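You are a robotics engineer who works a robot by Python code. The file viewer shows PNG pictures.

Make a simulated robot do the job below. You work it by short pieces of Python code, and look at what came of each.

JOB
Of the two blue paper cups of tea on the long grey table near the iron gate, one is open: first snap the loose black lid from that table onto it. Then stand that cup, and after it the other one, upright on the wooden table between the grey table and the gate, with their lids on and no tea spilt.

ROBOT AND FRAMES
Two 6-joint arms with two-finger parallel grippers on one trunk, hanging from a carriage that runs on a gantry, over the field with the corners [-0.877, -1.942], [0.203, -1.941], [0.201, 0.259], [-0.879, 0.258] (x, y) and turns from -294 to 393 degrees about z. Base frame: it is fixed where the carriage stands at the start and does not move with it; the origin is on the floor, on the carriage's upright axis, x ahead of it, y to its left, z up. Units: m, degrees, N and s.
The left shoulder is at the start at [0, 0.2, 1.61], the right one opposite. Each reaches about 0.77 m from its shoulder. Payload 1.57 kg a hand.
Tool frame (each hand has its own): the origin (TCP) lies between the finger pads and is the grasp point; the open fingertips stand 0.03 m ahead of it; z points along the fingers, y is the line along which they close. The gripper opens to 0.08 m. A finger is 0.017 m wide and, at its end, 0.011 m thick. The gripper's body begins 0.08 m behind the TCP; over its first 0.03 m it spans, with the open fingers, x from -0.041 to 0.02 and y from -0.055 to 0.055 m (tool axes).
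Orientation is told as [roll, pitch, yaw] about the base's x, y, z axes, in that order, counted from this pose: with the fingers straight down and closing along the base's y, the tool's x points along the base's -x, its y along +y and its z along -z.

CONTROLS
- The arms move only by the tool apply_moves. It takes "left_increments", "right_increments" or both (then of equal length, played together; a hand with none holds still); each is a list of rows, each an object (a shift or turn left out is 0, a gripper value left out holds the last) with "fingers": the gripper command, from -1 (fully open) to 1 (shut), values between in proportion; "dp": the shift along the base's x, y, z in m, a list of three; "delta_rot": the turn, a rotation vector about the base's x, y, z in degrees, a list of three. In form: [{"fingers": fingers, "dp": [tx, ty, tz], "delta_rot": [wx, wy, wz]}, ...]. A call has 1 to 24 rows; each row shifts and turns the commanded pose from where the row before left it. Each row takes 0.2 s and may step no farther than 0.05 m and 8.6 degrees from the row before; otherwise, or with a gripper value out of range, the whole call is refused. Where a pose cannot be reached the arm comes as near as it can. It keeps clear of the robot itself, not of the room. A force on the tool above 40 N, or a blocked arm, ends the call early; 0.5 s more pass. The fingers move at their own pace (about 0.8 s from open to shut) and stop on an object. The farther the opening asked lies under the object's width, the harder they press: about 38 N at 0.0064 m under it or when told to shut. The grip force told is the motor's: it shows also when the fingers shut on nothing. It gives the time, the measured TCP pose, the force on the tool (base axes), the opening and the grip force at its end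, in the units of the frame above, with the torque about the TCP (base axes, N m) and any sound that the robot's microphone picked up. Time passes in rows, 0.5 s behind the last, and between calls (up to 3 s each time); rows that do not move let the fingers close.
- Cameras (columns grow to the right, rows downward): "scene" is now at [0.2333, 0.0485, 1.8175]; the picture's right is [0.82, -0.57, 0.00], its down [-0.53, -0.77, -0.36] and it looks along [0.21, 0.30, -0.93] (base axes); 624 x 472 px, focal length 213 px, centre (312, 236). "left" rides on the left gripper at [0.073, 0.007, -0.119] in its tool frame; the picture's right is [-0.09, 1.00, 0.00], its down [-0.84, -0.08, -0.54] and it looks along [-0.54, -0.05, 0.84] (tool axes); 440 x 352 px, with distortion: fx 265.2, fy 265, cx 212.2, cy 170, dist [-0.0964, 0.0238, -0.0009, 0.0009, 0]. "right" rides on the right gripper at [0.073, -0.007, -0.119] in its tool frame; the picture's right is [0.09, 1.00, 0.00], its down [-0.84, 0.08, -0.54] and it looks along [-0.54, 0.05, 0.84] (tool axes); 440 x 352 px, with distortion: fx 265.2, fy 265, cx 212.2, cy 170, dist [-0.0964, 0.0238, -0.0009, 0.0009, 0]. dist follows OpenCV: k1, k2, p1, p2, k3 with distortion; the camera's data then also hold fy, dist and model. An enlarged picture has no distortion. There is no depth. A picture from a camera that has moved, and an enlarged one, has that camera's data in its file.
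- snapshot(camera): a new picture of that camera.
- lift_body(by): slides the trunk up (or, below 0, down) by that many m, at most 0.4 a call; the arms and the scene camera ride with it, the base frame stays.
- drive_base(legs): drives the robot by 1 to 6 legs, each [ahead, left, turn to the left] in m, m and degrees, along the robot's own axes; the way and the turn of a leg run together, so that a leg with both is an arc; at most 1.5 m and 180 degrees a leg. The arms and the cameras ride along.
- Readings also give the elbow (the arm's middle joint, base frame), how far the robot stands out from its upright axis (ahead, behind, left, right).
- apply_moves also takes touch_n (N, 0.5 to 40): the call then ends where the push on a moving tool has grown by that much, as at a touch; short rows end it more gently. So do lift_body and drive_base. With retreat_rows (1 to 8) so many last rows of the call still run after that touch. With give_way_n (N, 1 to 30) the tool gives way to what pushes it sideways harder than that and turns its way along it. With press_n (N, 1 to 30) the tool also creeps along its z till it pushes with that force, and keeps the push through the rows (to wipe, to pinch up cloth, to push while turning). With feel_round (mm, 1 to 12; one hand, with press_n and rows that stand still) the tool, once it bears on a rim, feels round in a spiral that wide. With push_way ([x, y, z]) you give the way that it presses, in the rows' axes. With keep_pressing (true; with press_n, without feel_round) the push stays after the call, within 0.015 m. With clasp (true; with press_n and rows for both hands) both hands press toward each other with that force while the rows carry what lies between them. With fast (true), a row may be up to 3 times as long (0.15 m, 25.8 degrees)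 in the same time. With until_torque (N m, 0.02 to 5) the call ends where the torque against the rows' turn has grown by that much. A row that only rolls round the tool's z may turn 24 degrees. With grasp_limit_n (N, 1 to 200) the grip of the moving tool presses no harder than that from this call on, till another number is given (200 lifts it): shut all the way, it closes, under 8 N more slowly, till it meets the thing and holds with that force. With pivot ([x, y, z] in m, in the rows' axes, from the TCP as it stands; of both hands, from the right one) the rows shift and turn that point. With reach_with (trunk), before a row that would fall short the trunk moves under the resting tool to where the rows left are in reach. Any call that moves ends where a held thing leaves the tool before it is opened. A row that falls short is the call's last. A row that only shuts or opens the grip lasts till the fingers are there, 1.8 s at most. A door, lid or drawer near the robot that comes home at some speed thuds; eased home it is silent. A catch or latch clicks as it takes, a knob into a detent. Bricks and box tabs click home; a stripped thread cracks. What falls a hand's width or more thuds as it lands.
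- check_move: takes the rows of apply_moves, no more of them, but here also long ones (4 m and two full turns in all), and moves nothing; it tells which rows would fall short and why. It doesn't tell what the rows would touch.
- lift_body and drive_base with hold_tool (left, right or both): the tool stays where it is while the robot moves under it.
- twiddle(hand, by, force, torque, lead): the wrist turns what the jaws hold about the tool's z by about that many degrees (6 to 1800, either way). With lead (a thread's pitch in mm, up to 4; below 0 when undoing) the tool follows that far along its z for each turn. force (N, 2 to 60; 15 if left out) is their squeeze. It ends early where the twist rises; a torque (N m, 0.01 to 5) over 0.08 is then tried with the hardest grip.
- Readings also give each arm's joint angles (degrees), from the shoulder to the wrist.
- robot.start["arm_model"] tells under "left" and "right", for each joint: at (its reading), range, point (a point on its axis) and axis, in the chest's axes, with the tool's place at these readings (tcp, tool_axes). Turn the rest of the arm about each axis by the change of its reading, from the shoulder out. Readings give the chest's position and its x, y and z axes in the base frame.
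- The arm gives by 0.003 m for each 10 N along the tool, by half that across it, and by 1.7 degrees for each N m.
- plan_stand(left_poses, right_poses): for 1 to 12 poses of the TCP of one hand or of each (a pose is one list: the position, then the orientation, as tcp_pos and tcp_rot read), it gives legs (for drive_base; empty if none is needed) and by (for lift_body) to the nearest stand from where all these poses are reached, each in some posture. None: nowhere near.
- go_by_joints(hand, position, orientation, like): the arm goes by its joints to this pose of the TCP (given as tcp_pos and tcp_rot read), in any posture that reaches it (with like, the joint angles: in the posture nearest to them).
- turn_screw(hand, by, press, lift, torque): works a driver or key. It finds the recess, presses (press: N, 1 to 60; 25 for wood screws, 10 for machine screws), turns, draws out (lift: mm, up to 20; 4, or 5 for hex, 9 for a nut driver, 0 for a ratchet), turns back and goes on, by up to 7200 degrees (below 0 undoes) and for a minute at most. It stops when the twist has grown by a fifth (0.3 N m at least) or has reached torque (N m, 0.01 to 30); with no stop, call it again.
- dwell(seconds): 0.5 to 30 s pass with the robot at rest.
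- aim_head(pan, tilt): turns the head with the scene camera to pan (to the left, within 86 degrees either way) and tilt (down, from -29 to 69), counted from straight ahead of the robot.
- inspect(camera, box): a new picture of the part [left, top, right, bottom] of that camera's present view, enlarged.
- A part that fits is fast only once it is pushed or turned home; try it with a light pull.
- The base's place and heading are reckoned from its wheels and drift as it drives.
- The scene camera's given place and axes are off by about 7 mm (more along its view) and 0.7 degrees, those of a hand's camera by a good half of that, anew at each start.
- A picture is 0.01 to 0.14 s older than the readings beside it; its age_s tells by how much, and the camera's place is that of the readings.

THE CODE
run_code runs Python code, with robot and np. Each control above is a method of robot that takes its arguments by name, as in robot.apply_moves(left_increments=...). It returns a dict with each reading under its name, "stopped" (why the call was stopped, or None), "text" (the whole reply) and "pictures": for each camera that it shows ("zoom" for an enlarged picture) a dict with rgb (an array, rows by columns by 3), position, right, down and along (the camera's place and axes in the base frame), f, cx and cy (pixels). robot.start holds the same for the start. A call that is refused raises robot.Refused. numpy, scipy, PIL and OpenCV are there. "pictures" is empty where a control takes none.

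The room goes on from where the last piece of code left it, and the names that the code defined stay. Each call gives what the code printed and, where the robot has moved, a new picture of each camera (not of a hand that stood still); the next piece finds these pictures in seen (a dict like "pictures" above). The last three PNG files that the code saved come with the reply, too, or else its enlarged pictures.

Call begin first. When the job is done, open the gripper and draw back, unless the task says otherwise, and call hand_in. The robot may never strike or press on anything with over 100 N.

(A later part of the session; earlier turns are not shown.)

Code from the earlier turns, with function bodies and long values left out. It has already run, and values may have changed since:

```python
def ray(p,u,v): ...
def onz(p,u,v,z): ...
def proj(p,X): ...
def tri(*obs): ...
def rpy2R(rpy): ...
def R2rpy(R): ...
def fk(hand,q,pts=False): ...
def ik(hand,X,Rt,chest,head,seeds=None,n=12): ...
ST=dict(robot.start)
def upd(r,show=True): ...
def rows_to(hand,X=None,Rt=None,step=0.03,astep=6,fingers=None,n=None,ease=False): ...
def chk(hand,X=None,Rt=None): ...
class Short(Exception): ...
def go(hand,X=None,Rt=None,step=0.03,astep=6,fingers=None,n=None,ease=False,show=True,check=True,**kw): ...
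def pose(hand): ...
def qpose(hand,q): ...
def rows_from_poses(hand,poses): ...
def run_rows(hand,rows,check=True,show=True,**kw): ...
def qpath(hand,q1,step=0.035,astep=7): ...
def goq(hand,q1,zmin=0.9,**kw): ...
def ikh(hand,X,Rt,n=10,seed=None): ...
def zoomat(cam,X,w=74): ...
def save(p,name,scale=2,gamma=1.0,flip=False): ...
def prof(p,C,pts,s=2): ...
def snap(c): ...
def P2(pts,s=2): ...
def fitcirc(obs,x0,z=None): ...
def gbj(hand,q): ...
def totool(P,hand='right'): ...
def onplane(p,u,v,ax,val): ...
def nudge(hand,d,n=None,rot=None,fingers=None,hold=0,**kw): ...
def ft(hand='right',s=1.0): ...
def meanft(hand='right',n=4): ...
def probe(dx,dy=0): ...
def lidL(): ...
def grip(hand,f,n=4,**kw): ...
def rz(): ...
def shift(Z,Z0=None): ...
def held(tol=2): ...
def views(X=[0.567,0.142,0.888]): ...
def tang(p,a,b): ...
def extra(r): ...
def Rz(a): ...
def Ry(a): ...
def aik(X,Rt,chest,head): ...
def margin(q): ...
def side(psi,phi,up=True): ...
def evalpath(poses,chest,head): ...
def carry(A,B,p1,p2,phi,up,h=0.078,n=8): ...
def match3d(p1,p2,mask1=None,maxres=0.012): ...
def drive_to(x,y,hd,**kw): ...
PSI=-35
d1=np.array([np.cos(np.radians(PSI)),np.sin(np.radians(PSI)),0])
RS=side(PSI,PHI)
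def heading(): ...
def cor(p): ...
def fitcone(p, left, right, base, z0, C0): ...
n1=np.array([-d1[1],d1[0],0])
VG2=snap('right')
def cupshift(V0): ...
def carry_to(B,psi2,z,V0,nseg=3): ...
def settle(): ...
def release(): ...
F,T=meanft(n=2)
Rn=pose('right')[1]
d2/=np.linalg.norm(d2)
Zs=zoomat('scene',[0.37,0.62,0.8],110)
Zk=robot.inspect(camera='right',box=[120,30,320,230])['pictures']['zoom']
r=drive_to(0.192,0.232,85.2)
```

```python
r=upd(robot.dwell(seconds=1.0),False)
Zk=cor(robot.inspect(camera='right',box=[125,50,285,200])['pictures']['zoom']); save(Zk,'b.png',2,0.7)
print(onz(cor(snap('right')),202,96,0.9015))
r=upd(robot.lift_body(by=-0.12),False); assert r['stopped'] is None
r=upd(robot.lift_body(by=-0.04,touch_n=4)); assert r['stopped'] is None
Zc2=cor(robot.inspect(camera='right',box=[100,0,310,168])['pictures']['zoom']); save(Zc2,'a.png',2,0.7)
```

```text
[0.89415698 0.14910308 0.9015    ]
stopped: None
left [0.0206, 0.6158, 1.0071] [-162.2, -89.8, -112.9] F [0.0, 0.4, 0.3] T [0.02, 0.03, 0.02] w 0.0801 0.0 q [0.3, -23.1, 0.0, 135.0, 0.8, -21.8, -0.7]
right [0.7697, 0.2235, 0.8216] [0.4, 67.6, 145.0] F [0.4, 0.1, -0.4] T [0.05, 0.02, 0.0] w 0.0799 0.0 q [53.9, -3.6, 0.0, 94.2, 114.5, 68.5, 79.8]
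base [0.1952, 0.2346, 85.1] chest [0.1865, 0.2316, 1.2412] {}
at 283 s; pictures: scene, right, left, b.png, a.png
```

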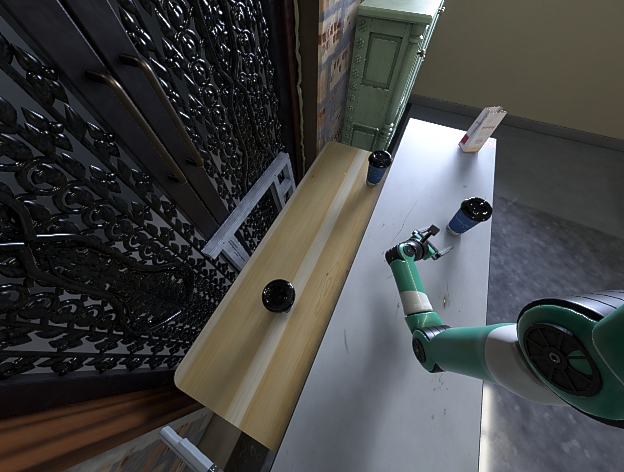

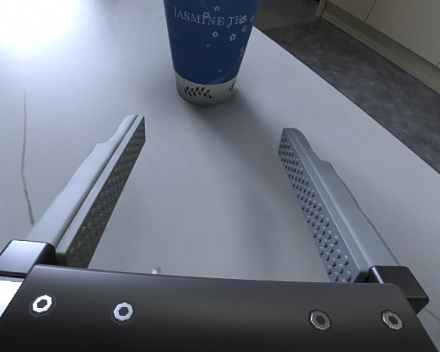

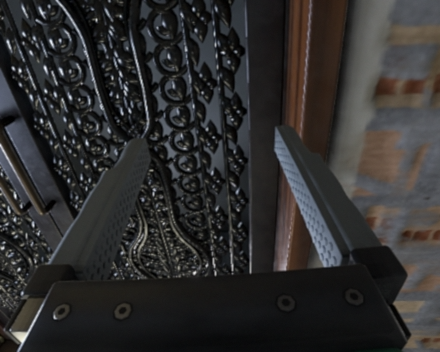

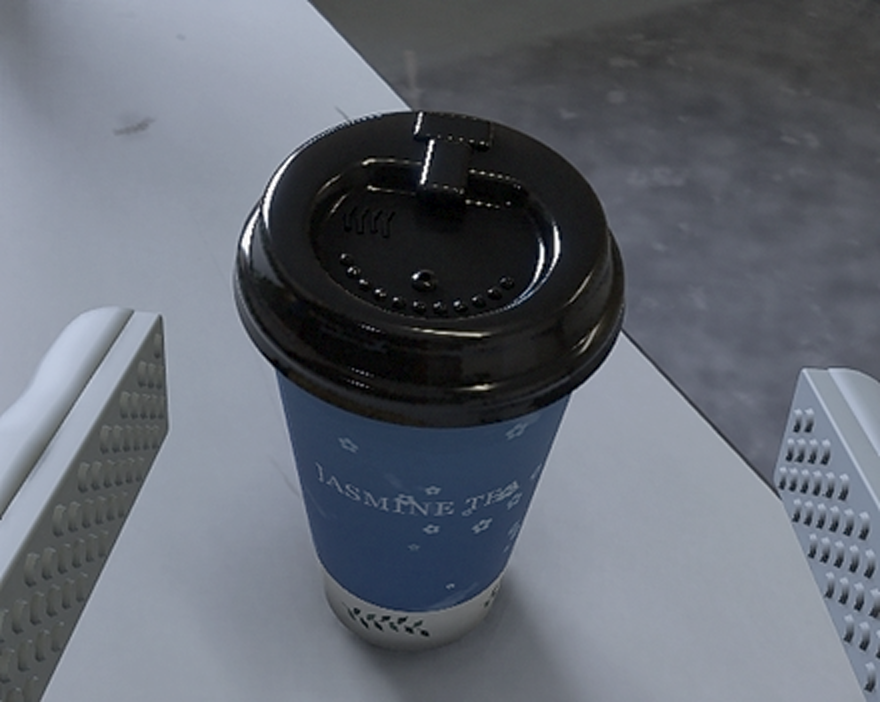

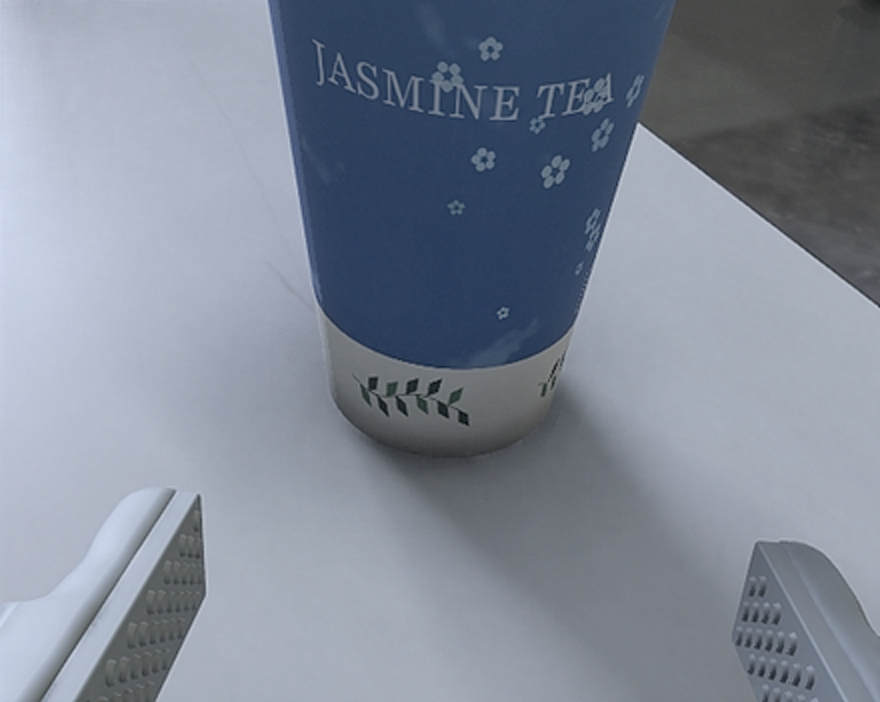

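```python
x,e=fitcone(Zc2,P2([(269,2),(315,298)]),P2([(675,3),(578,318)]),P2([(334,398),(358,428),(395,449),(445,457),(495,449),(532,428),(553,400)]),0.7496,[0.893,0.148]); print(x.round(4),e)
C2=x[:2]
for B,p2 in (((0.72,0.62),30),((0.70,0.62),32),((0.74,0.62),30)):
    b=evalpath(carry(C2,B,PSI,p2,22,True,n=6),ST['chest position'],heading()); print(B,round(b[0]),[q.round(0).tolist() for q in b[1][-3:]])
    X,Rt,Pt=fk('right',b[1][-1],True); W=Rz(heading())@Pt[5]+ST['chest position']; E=Rz(heading())@Pt[3]+ST['chest position']; print('  wrist at retreat',W.round(3),'elbow',E.round(3),'dist to cup1',np.linalg.norm(W[:2]-[0.37,0.62]).round(3))
r=go('right',np.array([*C2,0.817])-0.055*d1,RS,step=0.012,ease=True,touch_n=3); assert not r['stopped']
Zc2=cor(robot.inspect(camera='right',box=[110,30,320,198])['pictures']['zoom']); save(Zc2,'a.png',2,0.7)
```

```text
[0.8963 0.1458 0.0292 0.0994] 0.0006270639076760773
(0.72, 0.62) 30 [[22.0, 15.0, 0.0, 67.0, 117.0, 35.0, 72.0], [17.0, 6.0, 0.0, 79.0, 118.0, 41.0, 71.0], [10.0, -2.0, 0.0, 93.0, 121.0, 50.0, 68.0]]
  wrist at retreat [0.453 0.466 0.91 ] elbow [0.392 0.238 0.937] dist to cup1 0.175
(0.7, 0.62) 30 [[20.0, 12.0, 0.0, 71.0, 119.0, 35.0, 70.0], [14.0, 4.0, 0.0, 82.0, 119.0, 41.0, 70.0], [7.0, -4.0, 0.0, 96.0, 121.0, 50.0, 68.0]]
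  wrist at retreat [0.438 0.457 0.91 ] elbow [0.388 0.226 0.937] dist to cup1 0.177
(0.74, 0.62) 26 [[25.0, 17.0, 0.0, 63.0, 117.0, 31.0, 71.0], [20.0, 8.0, 0.0, 77.0, 120.0, 37.0, 69.0], [14.0, -1.0, 0.0, 92.0, 123.0, 46.0, 65.0]]
  wrist at retreat [0.473 0.466 0.91 ] elbow [0.395 0.243 0.938] dist to cup1 0.185
stopped: None
left [0.0206, 0.6158, 1.0072] [-165.4, -89.8, -109.5] F [-0.4, -0.6, -0.6] T [-0.04, -0.01, -0.04] w 0.0801 0.0 q [0.3, -23.1, 0.0, 135.0, 0.8, -21.7, -0.7]
right [0.8514, 0.1771, 0.8159] [-0.7, 67.8, 144.6] F [0.1, -0.2, -0.9] T [0.02, 0.01, -0.04] w 0.0799 0.2 q [69.6, 7.3, 0.0, 79.8, 116.1, 52.2, 75.9]
base [0.1952, 0.2346, 85.1] chest [0.1865, 0.2316, 1.2413] {}
at 287 s; pictures: scene, right, left, a.png
```

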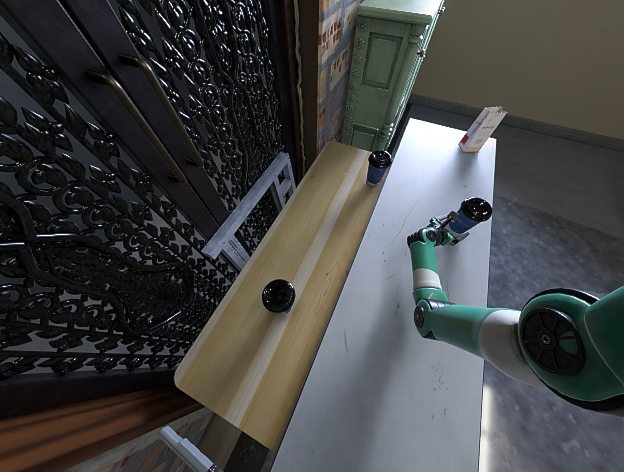

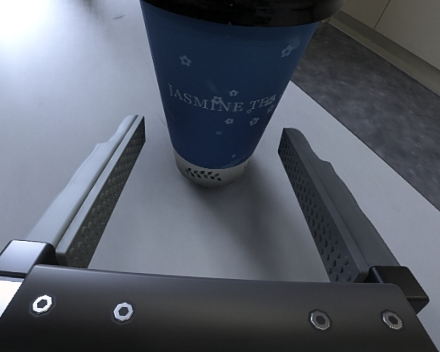

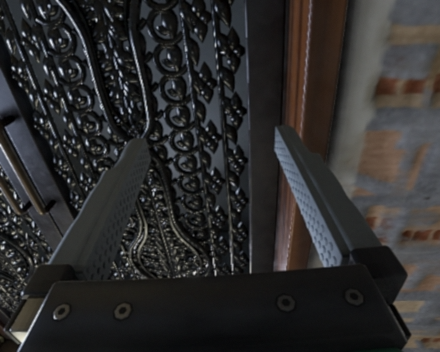

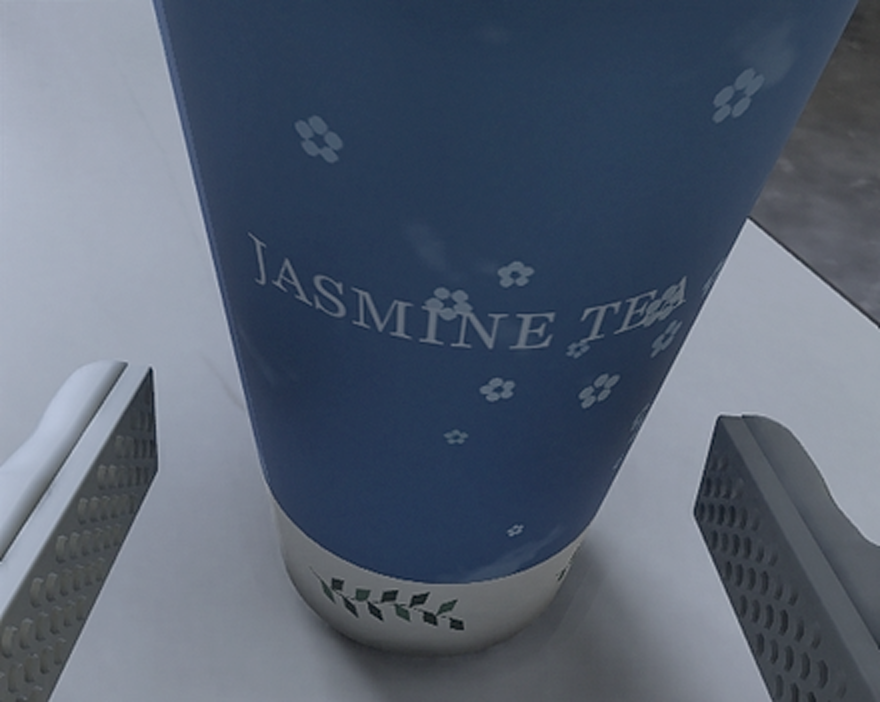

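```python
x,e=fitcone(Zc2,P2([(153,2),(264,480)]),P2([(858,3),(592,518)]),P2([(293,583),(322,620),(368,646),(422,656),(478,649),(526,626),(560,590)]),0.7496,C2); print(x.round(4),e)
C2=x[:2]; rel=np.array([*C2,0])-np.array([*ST['right_tcp_pos'][:2],0]); print('along',rel@d1,'lat',rel@n1)
assert abs(rel@n1)<0.004 and 0.045<rel@d1<0.065
r=nudge('right',(rel@n1+0.001)*n1,n=1,hold=1,show=False)
r=nudge('right',(rel@d1-0.001)*d1+np.array([0,0,0.002]),n=16,touch_n=2.5); assert not r['stopped']
rel=np.array([*C2,0])-np.array([*ST['right_tcp_pos'][:2],0]); print('along',rel@d1,'lat',rel@n1)
r=nudge('right',np.array([0,0,0.005]),n=4,hold=2,show=False)
r=grip('right',1,n=6,grasp_limit_n=7.5); print(extra(r))
r=grip('right',1,n=3,grasp_limit_n=10); print(extra(r))
assert 0.066<ST['right_width']<0.076 and ST['right_grip_force']>5
VG=snap('right'); zg=ST['right_tcp_pos'][2]
r=nudge('right',[0,0,0.012],n=10,hold=3); print(extra(r))
F,T=meanft(n=3); print(F,T,cupshift(VG))
VG2=snap('right')
save(np.hstack([VG['rgb'],VG2['rgb']]),'a.png',1.5,0.7)
```

```text
[0.8968 0.1444 0.029  0.1015] 0.0007200438120364833
along 0.05592665192195761 lat -0.0007567183542161105
stopped: None
left [0.0206, 0.6158, 1.0072] [-166.0, -89.9, -109.3] F [-0.4, 0.3, -0.5] T [0.03, 0.0, -0.02] w 0.0801 0.1 q [0.3, -23.1, 0.0, 135.0, 0.8, -21.7, -0.7]
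right [0.8959, 0.1452, 0.8165] [-0.6, 67.9, 144.6] F [0.2, 0.7, -0.1] T [0.0, -0.02, -0.03] w 0.0799 0.1 q [76.6, 14.9, 0.0, 69.6, 116.2, 44.7, 75.0]
base [0.1952, 0.2346, 85.1] chest [0.1865, 0.2316, 1.2413] {}
along 0.001177297631499111 lat -0.00014991955901880397
right z [0.896, 0.1459, 0.8221] w 0.0712 5.7 None
[]
right z [0.896, 0.146, 0.8221] w 0.0702 7.4 None
[]
stopped: None
left [0.0202, 0.6159, 1.0072] [-171.7, -89.8, -103.3] F [-0.7, -0.6, 0.4] T [0.01, 0.02, 0.03] w 0.0801 0.1 q [0.3, -23.1, 0.0, 135.0, 0.8, -21.7, -0.7]
right [0.8952, 0.1465, 0.8334] [-0.2, 67.9, 144.9] F [-0.9, 0.1, -4.9] T [0.0, -0.02, 0.0] w 0.0701 7.7 q [76.6, 14.3, 0.0, 74.6, 120.0, 46.9, 69.4]
base [0.1952, 0.2346, 85.1] chest [0.1862, 0.2316, 1.2413] {}
[]
[-0.01333333  0.19333333 -4.07      ] [-0.01333333 -0.01333333 -0.00666667] [(0, 0, 0.79), (0, 0, 0.91)]
at 300 s; pictures: scene, right, left, a.png
```

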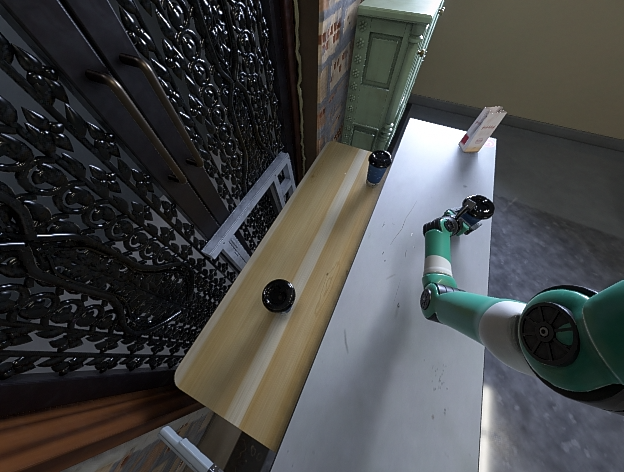

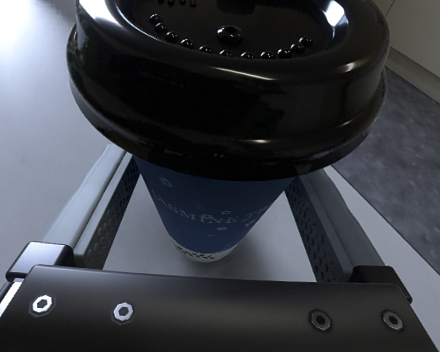

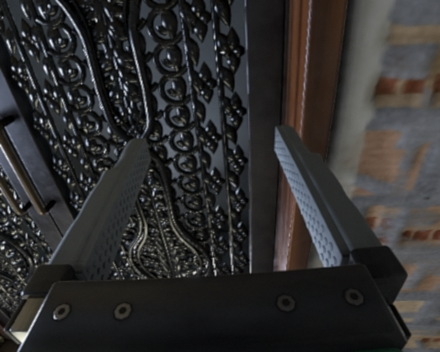

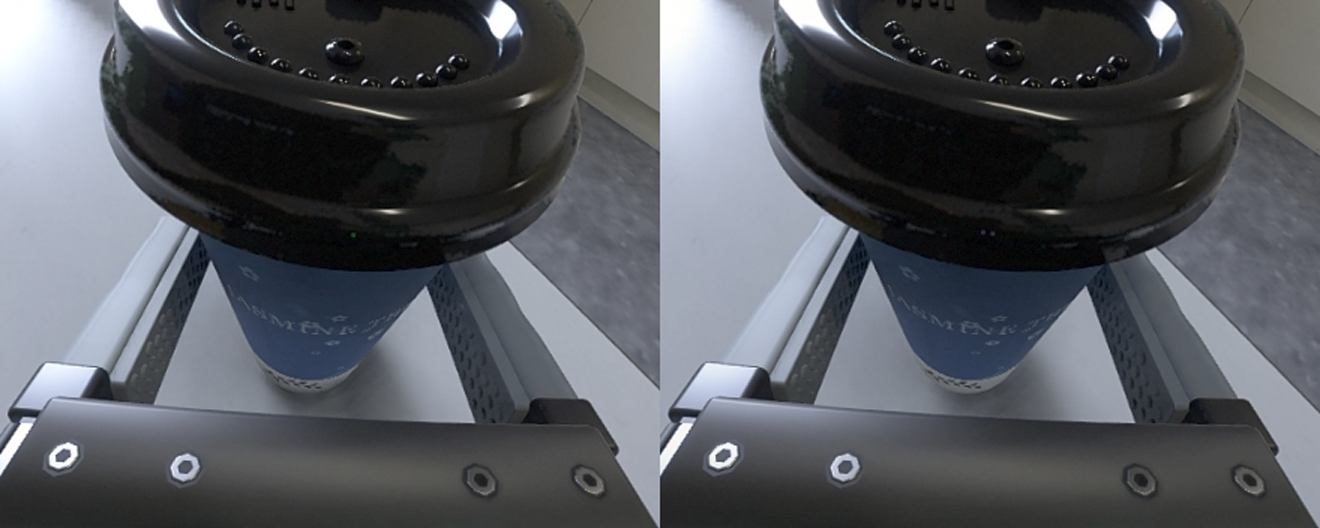

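```python
r=go('right',[0.895,0.146,0.863],RS,n=10,ease=True,show=False); print(cupshift(VG2))
carry_to((0.71,0.62),31,0.863,VG2)
```

```text
[(0, 0, 0.86), (-15, -15, 0.51)]
[0.834, 0.3033, 0.8631] [0.1, 68.1, 167.1] [0.3, -0.2, -3.3] 0.0701 7.5 [55.7, 1.7, 0.0, 98.3, 127.9, 52.4, 56.8] [(0, 0, 0.86), (-15, -15, 0.5)] []
[0.7719, 0.4601, 0.8623] [0.6, 68.0, -170.5] [-0.5, -0.2, -4.7] 0.0701 7.2 [35.1, 1.7, 0.0, 98.4, 129.1, 51.5, 55.3] [(0, 0, 0.85), (-15, -15, 0.33)] []
[0.7101, 0.6208, 0.8629] [-0.4, 67.8, -149.3] [-1.1, 0.5, -4.6] 0.0701 6.8 [20.9, 12.0, 0.0, 85.2, 133.1, 43.6, 51.6] [(0, 0, 0.92), (-15, -15, 0.27)] []
at 317 s; pictures: scene, right, left
```

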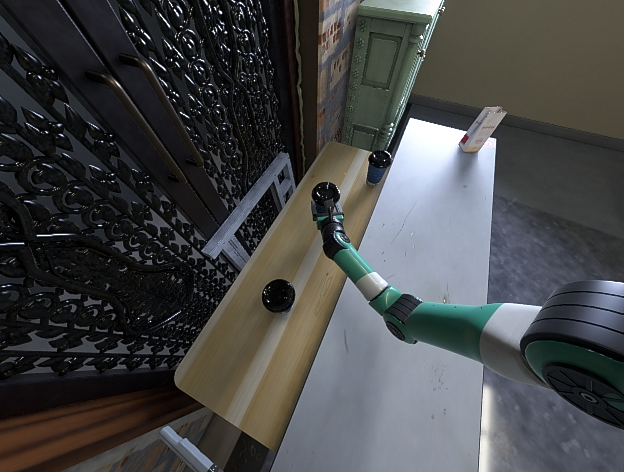

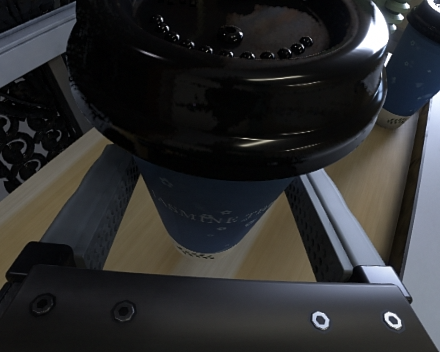

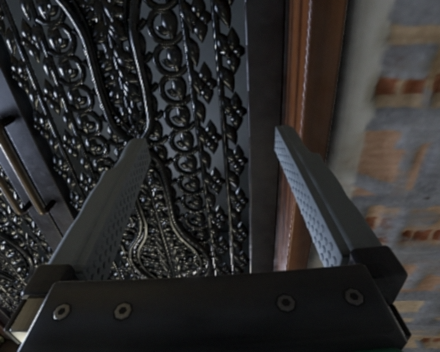

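```python
r=nudge('right',[0,0,-0.055],n=20,touch_n=3); print(extra(r))
if not r['stopped']:
    r=nudge('right',[0,0,-0.018],n=22,touch_n=2.5); print(extra(r))
assert r['stopped']
print(settle(),cupshift(VG2))
```

```text
stopped: None
left [0.0203, 0.6157, 1.0071] [-168.0, -89.9, -107.2] F [0.2, -0.3, 0.1] T [-0.01, -0.02, 0.01] w 0.0801 0.0 q [0.3, -23.1, 0.0, 135.0, 0.8, -21.7, -0.7]
right [0.7101, 0.6223, 0.8077] [-0.5, 67.9, -149.4] F [-0.2, 0.3, -4.2] T [0.0, 0.02, 0.04] w 0.0701 6.5 q [21.0, 13.6, 0.0, 69.2, 118.8, 35.0, 70.0]
base [0.1952, 0.2346, 85.1] chest [0.1863, 0.2314, 1.2413] {}
[]
stopped: stopped in row 17 (right hand): the force on the tool changed by as much as was asked; the commanded pose now lies on the row's line, as far along as the tool got
left [0.0203, 0.6156, 1.007] [-168.3, -89.8, -106.8] F [0.3, -0.6, -0.4] T [-0.01, 0.03, -0.02] w 0.0801 0.2 q [0.3, -23.1, 0.0, 135.0, 0.8, -21.7, -0.7]
right [0.7102, 0.6202, 0.7957] [-0.4, 67.9, -149.5] F [-0.3, 0.4, -4.7] T [0.03, -0.01, 0.0] w 0.0701 7.5 q [21.0, 14.2, 0.0, 65.5, 114.7, 33.6, 75.0]
base [0.1952, 0.2346, 85.1] chest [0.1863, 0.2314, 1.2412] {}
["stopped in row 17 (right hand): the force on the tool changed by as much as was asked; the commanded pose now lies on the row's line, as far along as the tool got"]
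[0.7102, 0.6203, 0.7959] [0.08, -0.12, -4.08] [0.01, -0.03, -0.01] []
[0.7101, 0.6203, 0.7956] [-0.01, -0.17, -2.26] [-0.03, 0.0, -0.02] []
[0.7102, 0.6203, 0.7956] [-0.59, -0.99, 2.35] [0.01, -0.01, -0.03] []
True [(0, 0, 0.94), (0, 0, 0.35)]
at 329 s; pictures: scene, right, left
```

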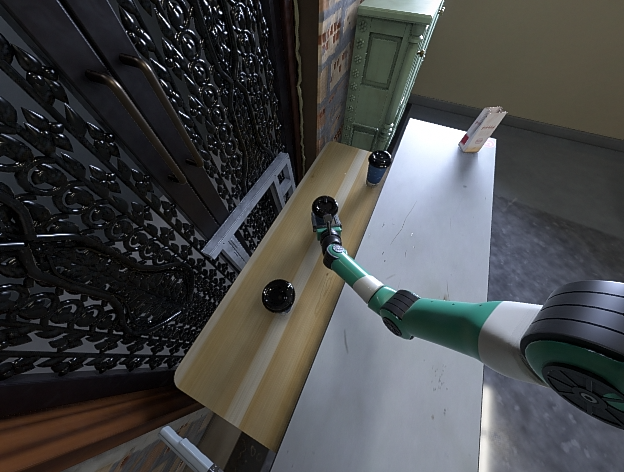

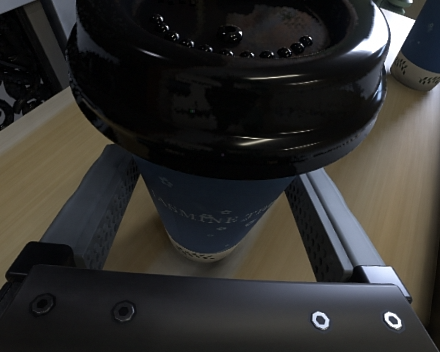

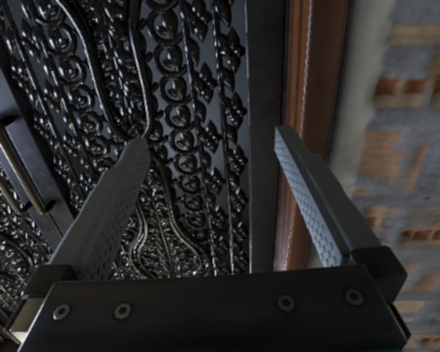

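```python
release(); F,T=meanft(n=2); print(F,T)
Rn=pose('right')[1]; d2=np.array([Rn[0,2],Rn[1,2],0]); d2/=np.linalg.norm(d2)
r=nudge('right',-0.04*d2+np.array([0,0,-0.002]),n=12,touch_n=2.5,show=False); print(extra(r)); assert not r['stopped']
r=nudge('right',-0.06*d2+np.array([0,0,0.025]),n=14,hold=1); print(extra(r))
r=upd(robot.lift_body(by=0.17),False); assert r['stopped'] is None
Zk=robot.inspect(camera='right',box=[120,50,320,250])['pictures']['zoom']; save(Zk,'a.png',2,0.7)
```

```text
right z [0.71, 0.6201, 0.7956] w 0.08 0.1 None
[]
[-0.05   0.    -0.035] [0.015 0.    0.   ]
[]
stopped: None
left [0.0205, 0.6157, 1.0071] [-165.9, -89.9, -109.2] F [1.0, 0.1, -0.2] T [0.01, 0.0, 0.02] w 0.0801 0.2 q [0.3, -23.1, 0.0, 135.0, 0.8, -21.7, -0.7]
right [0.6246, 0.5697, 0.817] [-0.5, 67.8, -149.4] F [0.5, 0.0, -0.1] T [0.01, 0.02, 0.01] w 0.08 0.1 q [8.4, -2.7, 0.0, 92.1, 119.4, 49.3, 70.4]
base [0.1952, 0.2346, 85.1] chest [0.1864, 0.2315, 1.2413] {}
[]
at 341 s; pictures: scene, right, left, a.png
```

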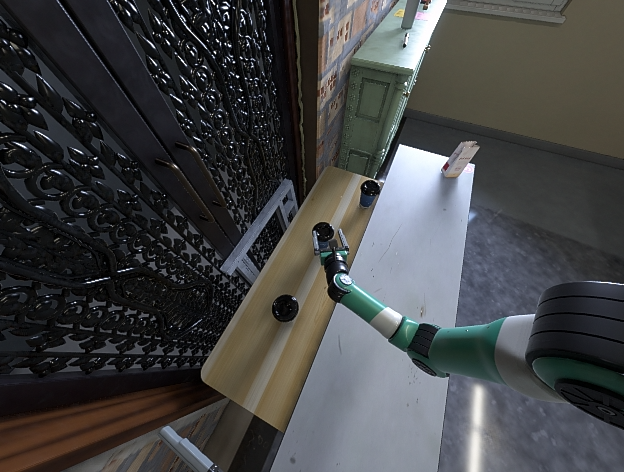

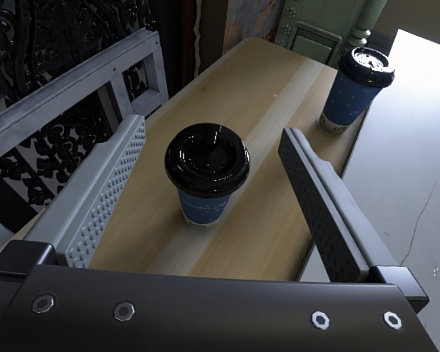

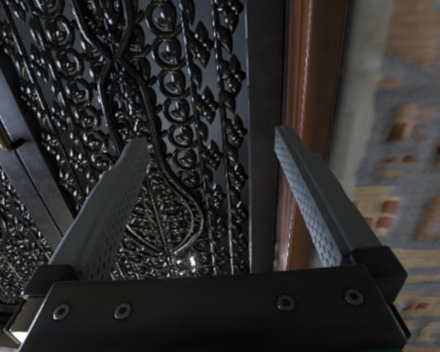

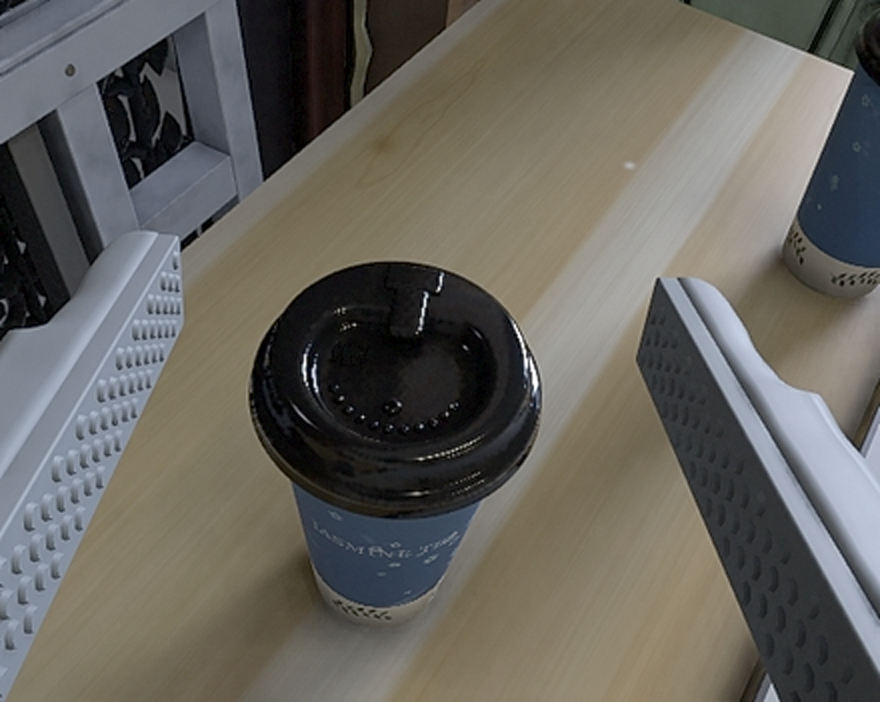

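```python
ZB=cor(robot.inspect(camera='right',box=[135,112,285,232])['pictures']['zoom'])
r=drive_to(0.1952-0.345,0.2346,85.1); assert r['stopped'] is None
upd(robot.dwell(seconds=1.5),False)
ZA=cor(robot.inspect(camera='right',box=[135,112,285,232])['pictures']['zoom'])
save(ZA,'a.png',2,0.7); save(ZB,'b.png',2,0.7)
```

```text
stopped: None
left [-0.326, 0.6186, 1.1774] [-171.3, -89.8, -103.9] F [-0.3, 0.8, -0.8] T [0.01, 0.04, 0.02] w 0.0801 0.2 q [0.3, -23.1, 0.0, 135.0, 0.8, -21.8, -0.7]
right [0.2783, 0.5707, 0.9873] [-0.6, 67.8, -149.6] F [-0.2, -0.2, 0.5] T [0.03, 0.0, -0.01] w 0.08 0.0 q [8.3, -2.7, 0.0, 92.2, 119.4, 49.3, 70.4]
base [-0.1602, 0.2358, 84.7] chest [-0.1587, 0.2339, 1.4118] {}
[]
at 345 s; pictures: scene, right, left, a.png, b.png
```

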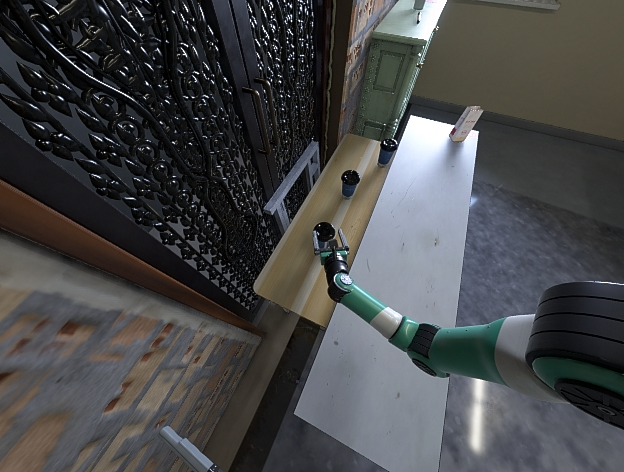

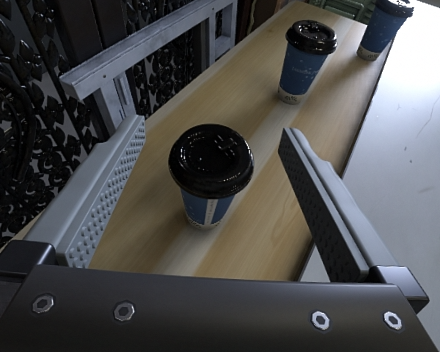

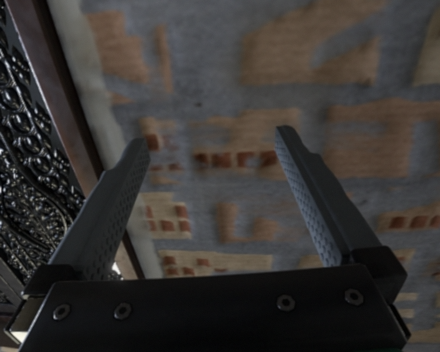

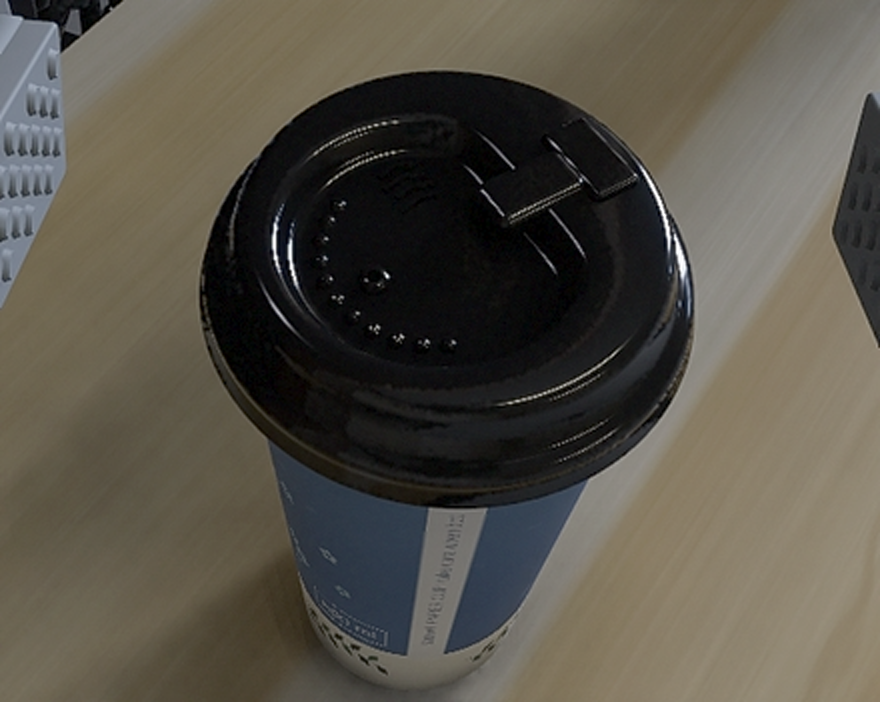

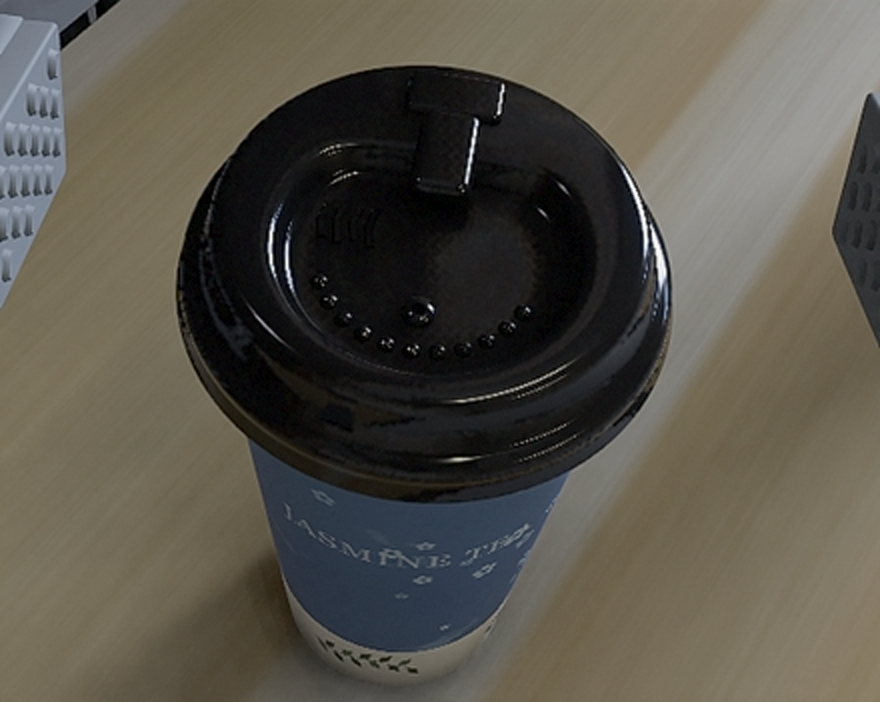

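```python
r=upd(robot.lift_body(by=0.19),False); assert r['stopped'] is None
r=goq('right',[75,-3.5,0,93.4,114,67.4,80.3],zmin=1.1); print(extra(r))
upd(robot.dwell(seconds=3),False)
Zs=robot.inspect(camera='scene',box=[245,120,485,340])['pictures']['zoom']; save(Zs,'a.png',2,0.9)
p=snap('scene'); print('third cup',proj(p,[1.025,0.505,0.875]))
```

```text
stopped: None
left [-0.3262, 0.6188, 1.3672] [-167.0, -89.8, -108.2] F [0.9, 0.2, -0.1] T [-0.01, 0.0, -0.01] w 0.0801 0.1 q [0.3, -23.0, 0.0, 135.2, 0.9, -22.0, -0.8]
right [0.403, 0.0855, 1.1784] [0.7, 68.0, 125.0] F [-0.2, 0.5, -0.3] T [-0.03, -0.01, -0.02] w 0.08 0.2 q [75.0, -3.4, 0.0, 93.4, 114.0, 67.7, 80.1]
base [-0.1607, 0.2358, 84.7] chest [-0.1587, 0.2351, 1.6008] {}
[]
third cup [[380.37276476 169.967215  ]]
at 355 s; pictures: scene, right, left, a.png
```

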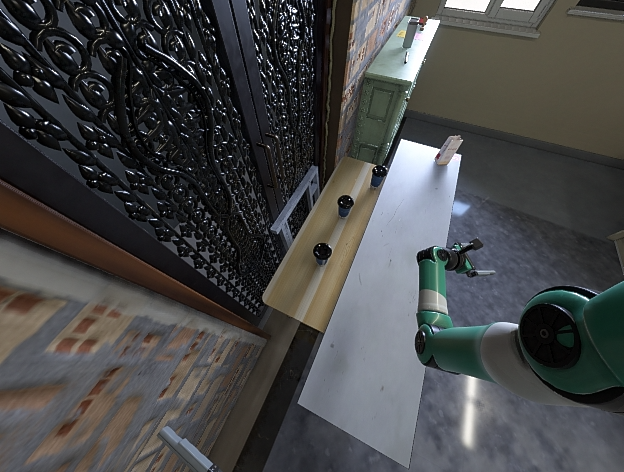

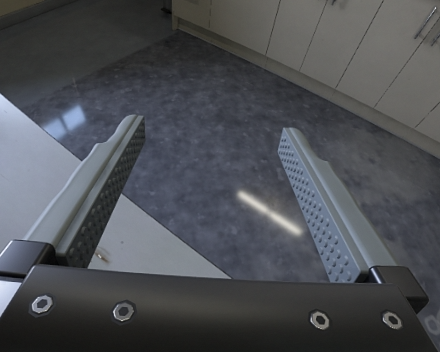

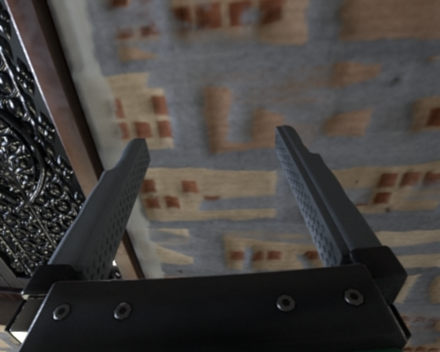

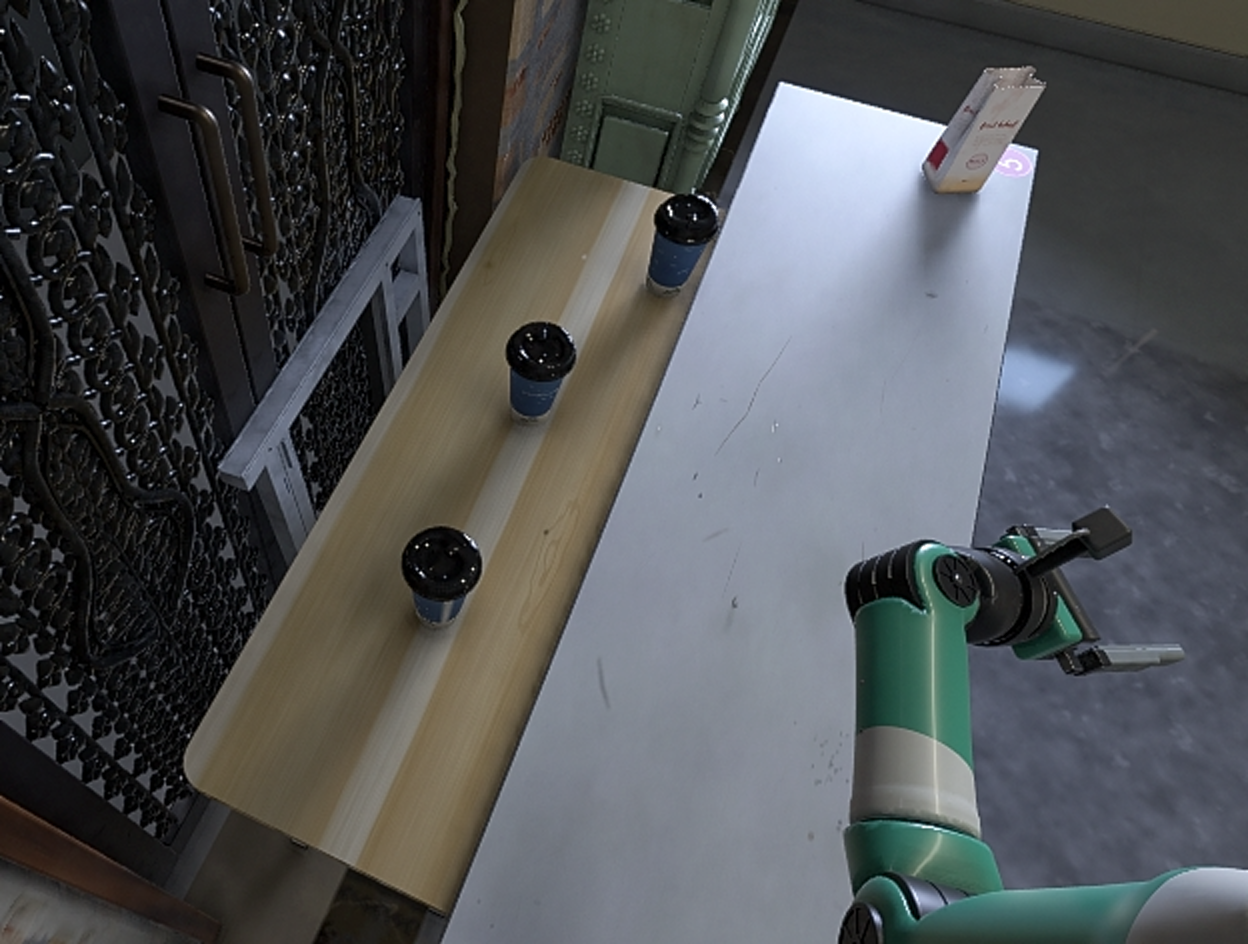

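Request:
hand_in()

```text
Handed in.
```

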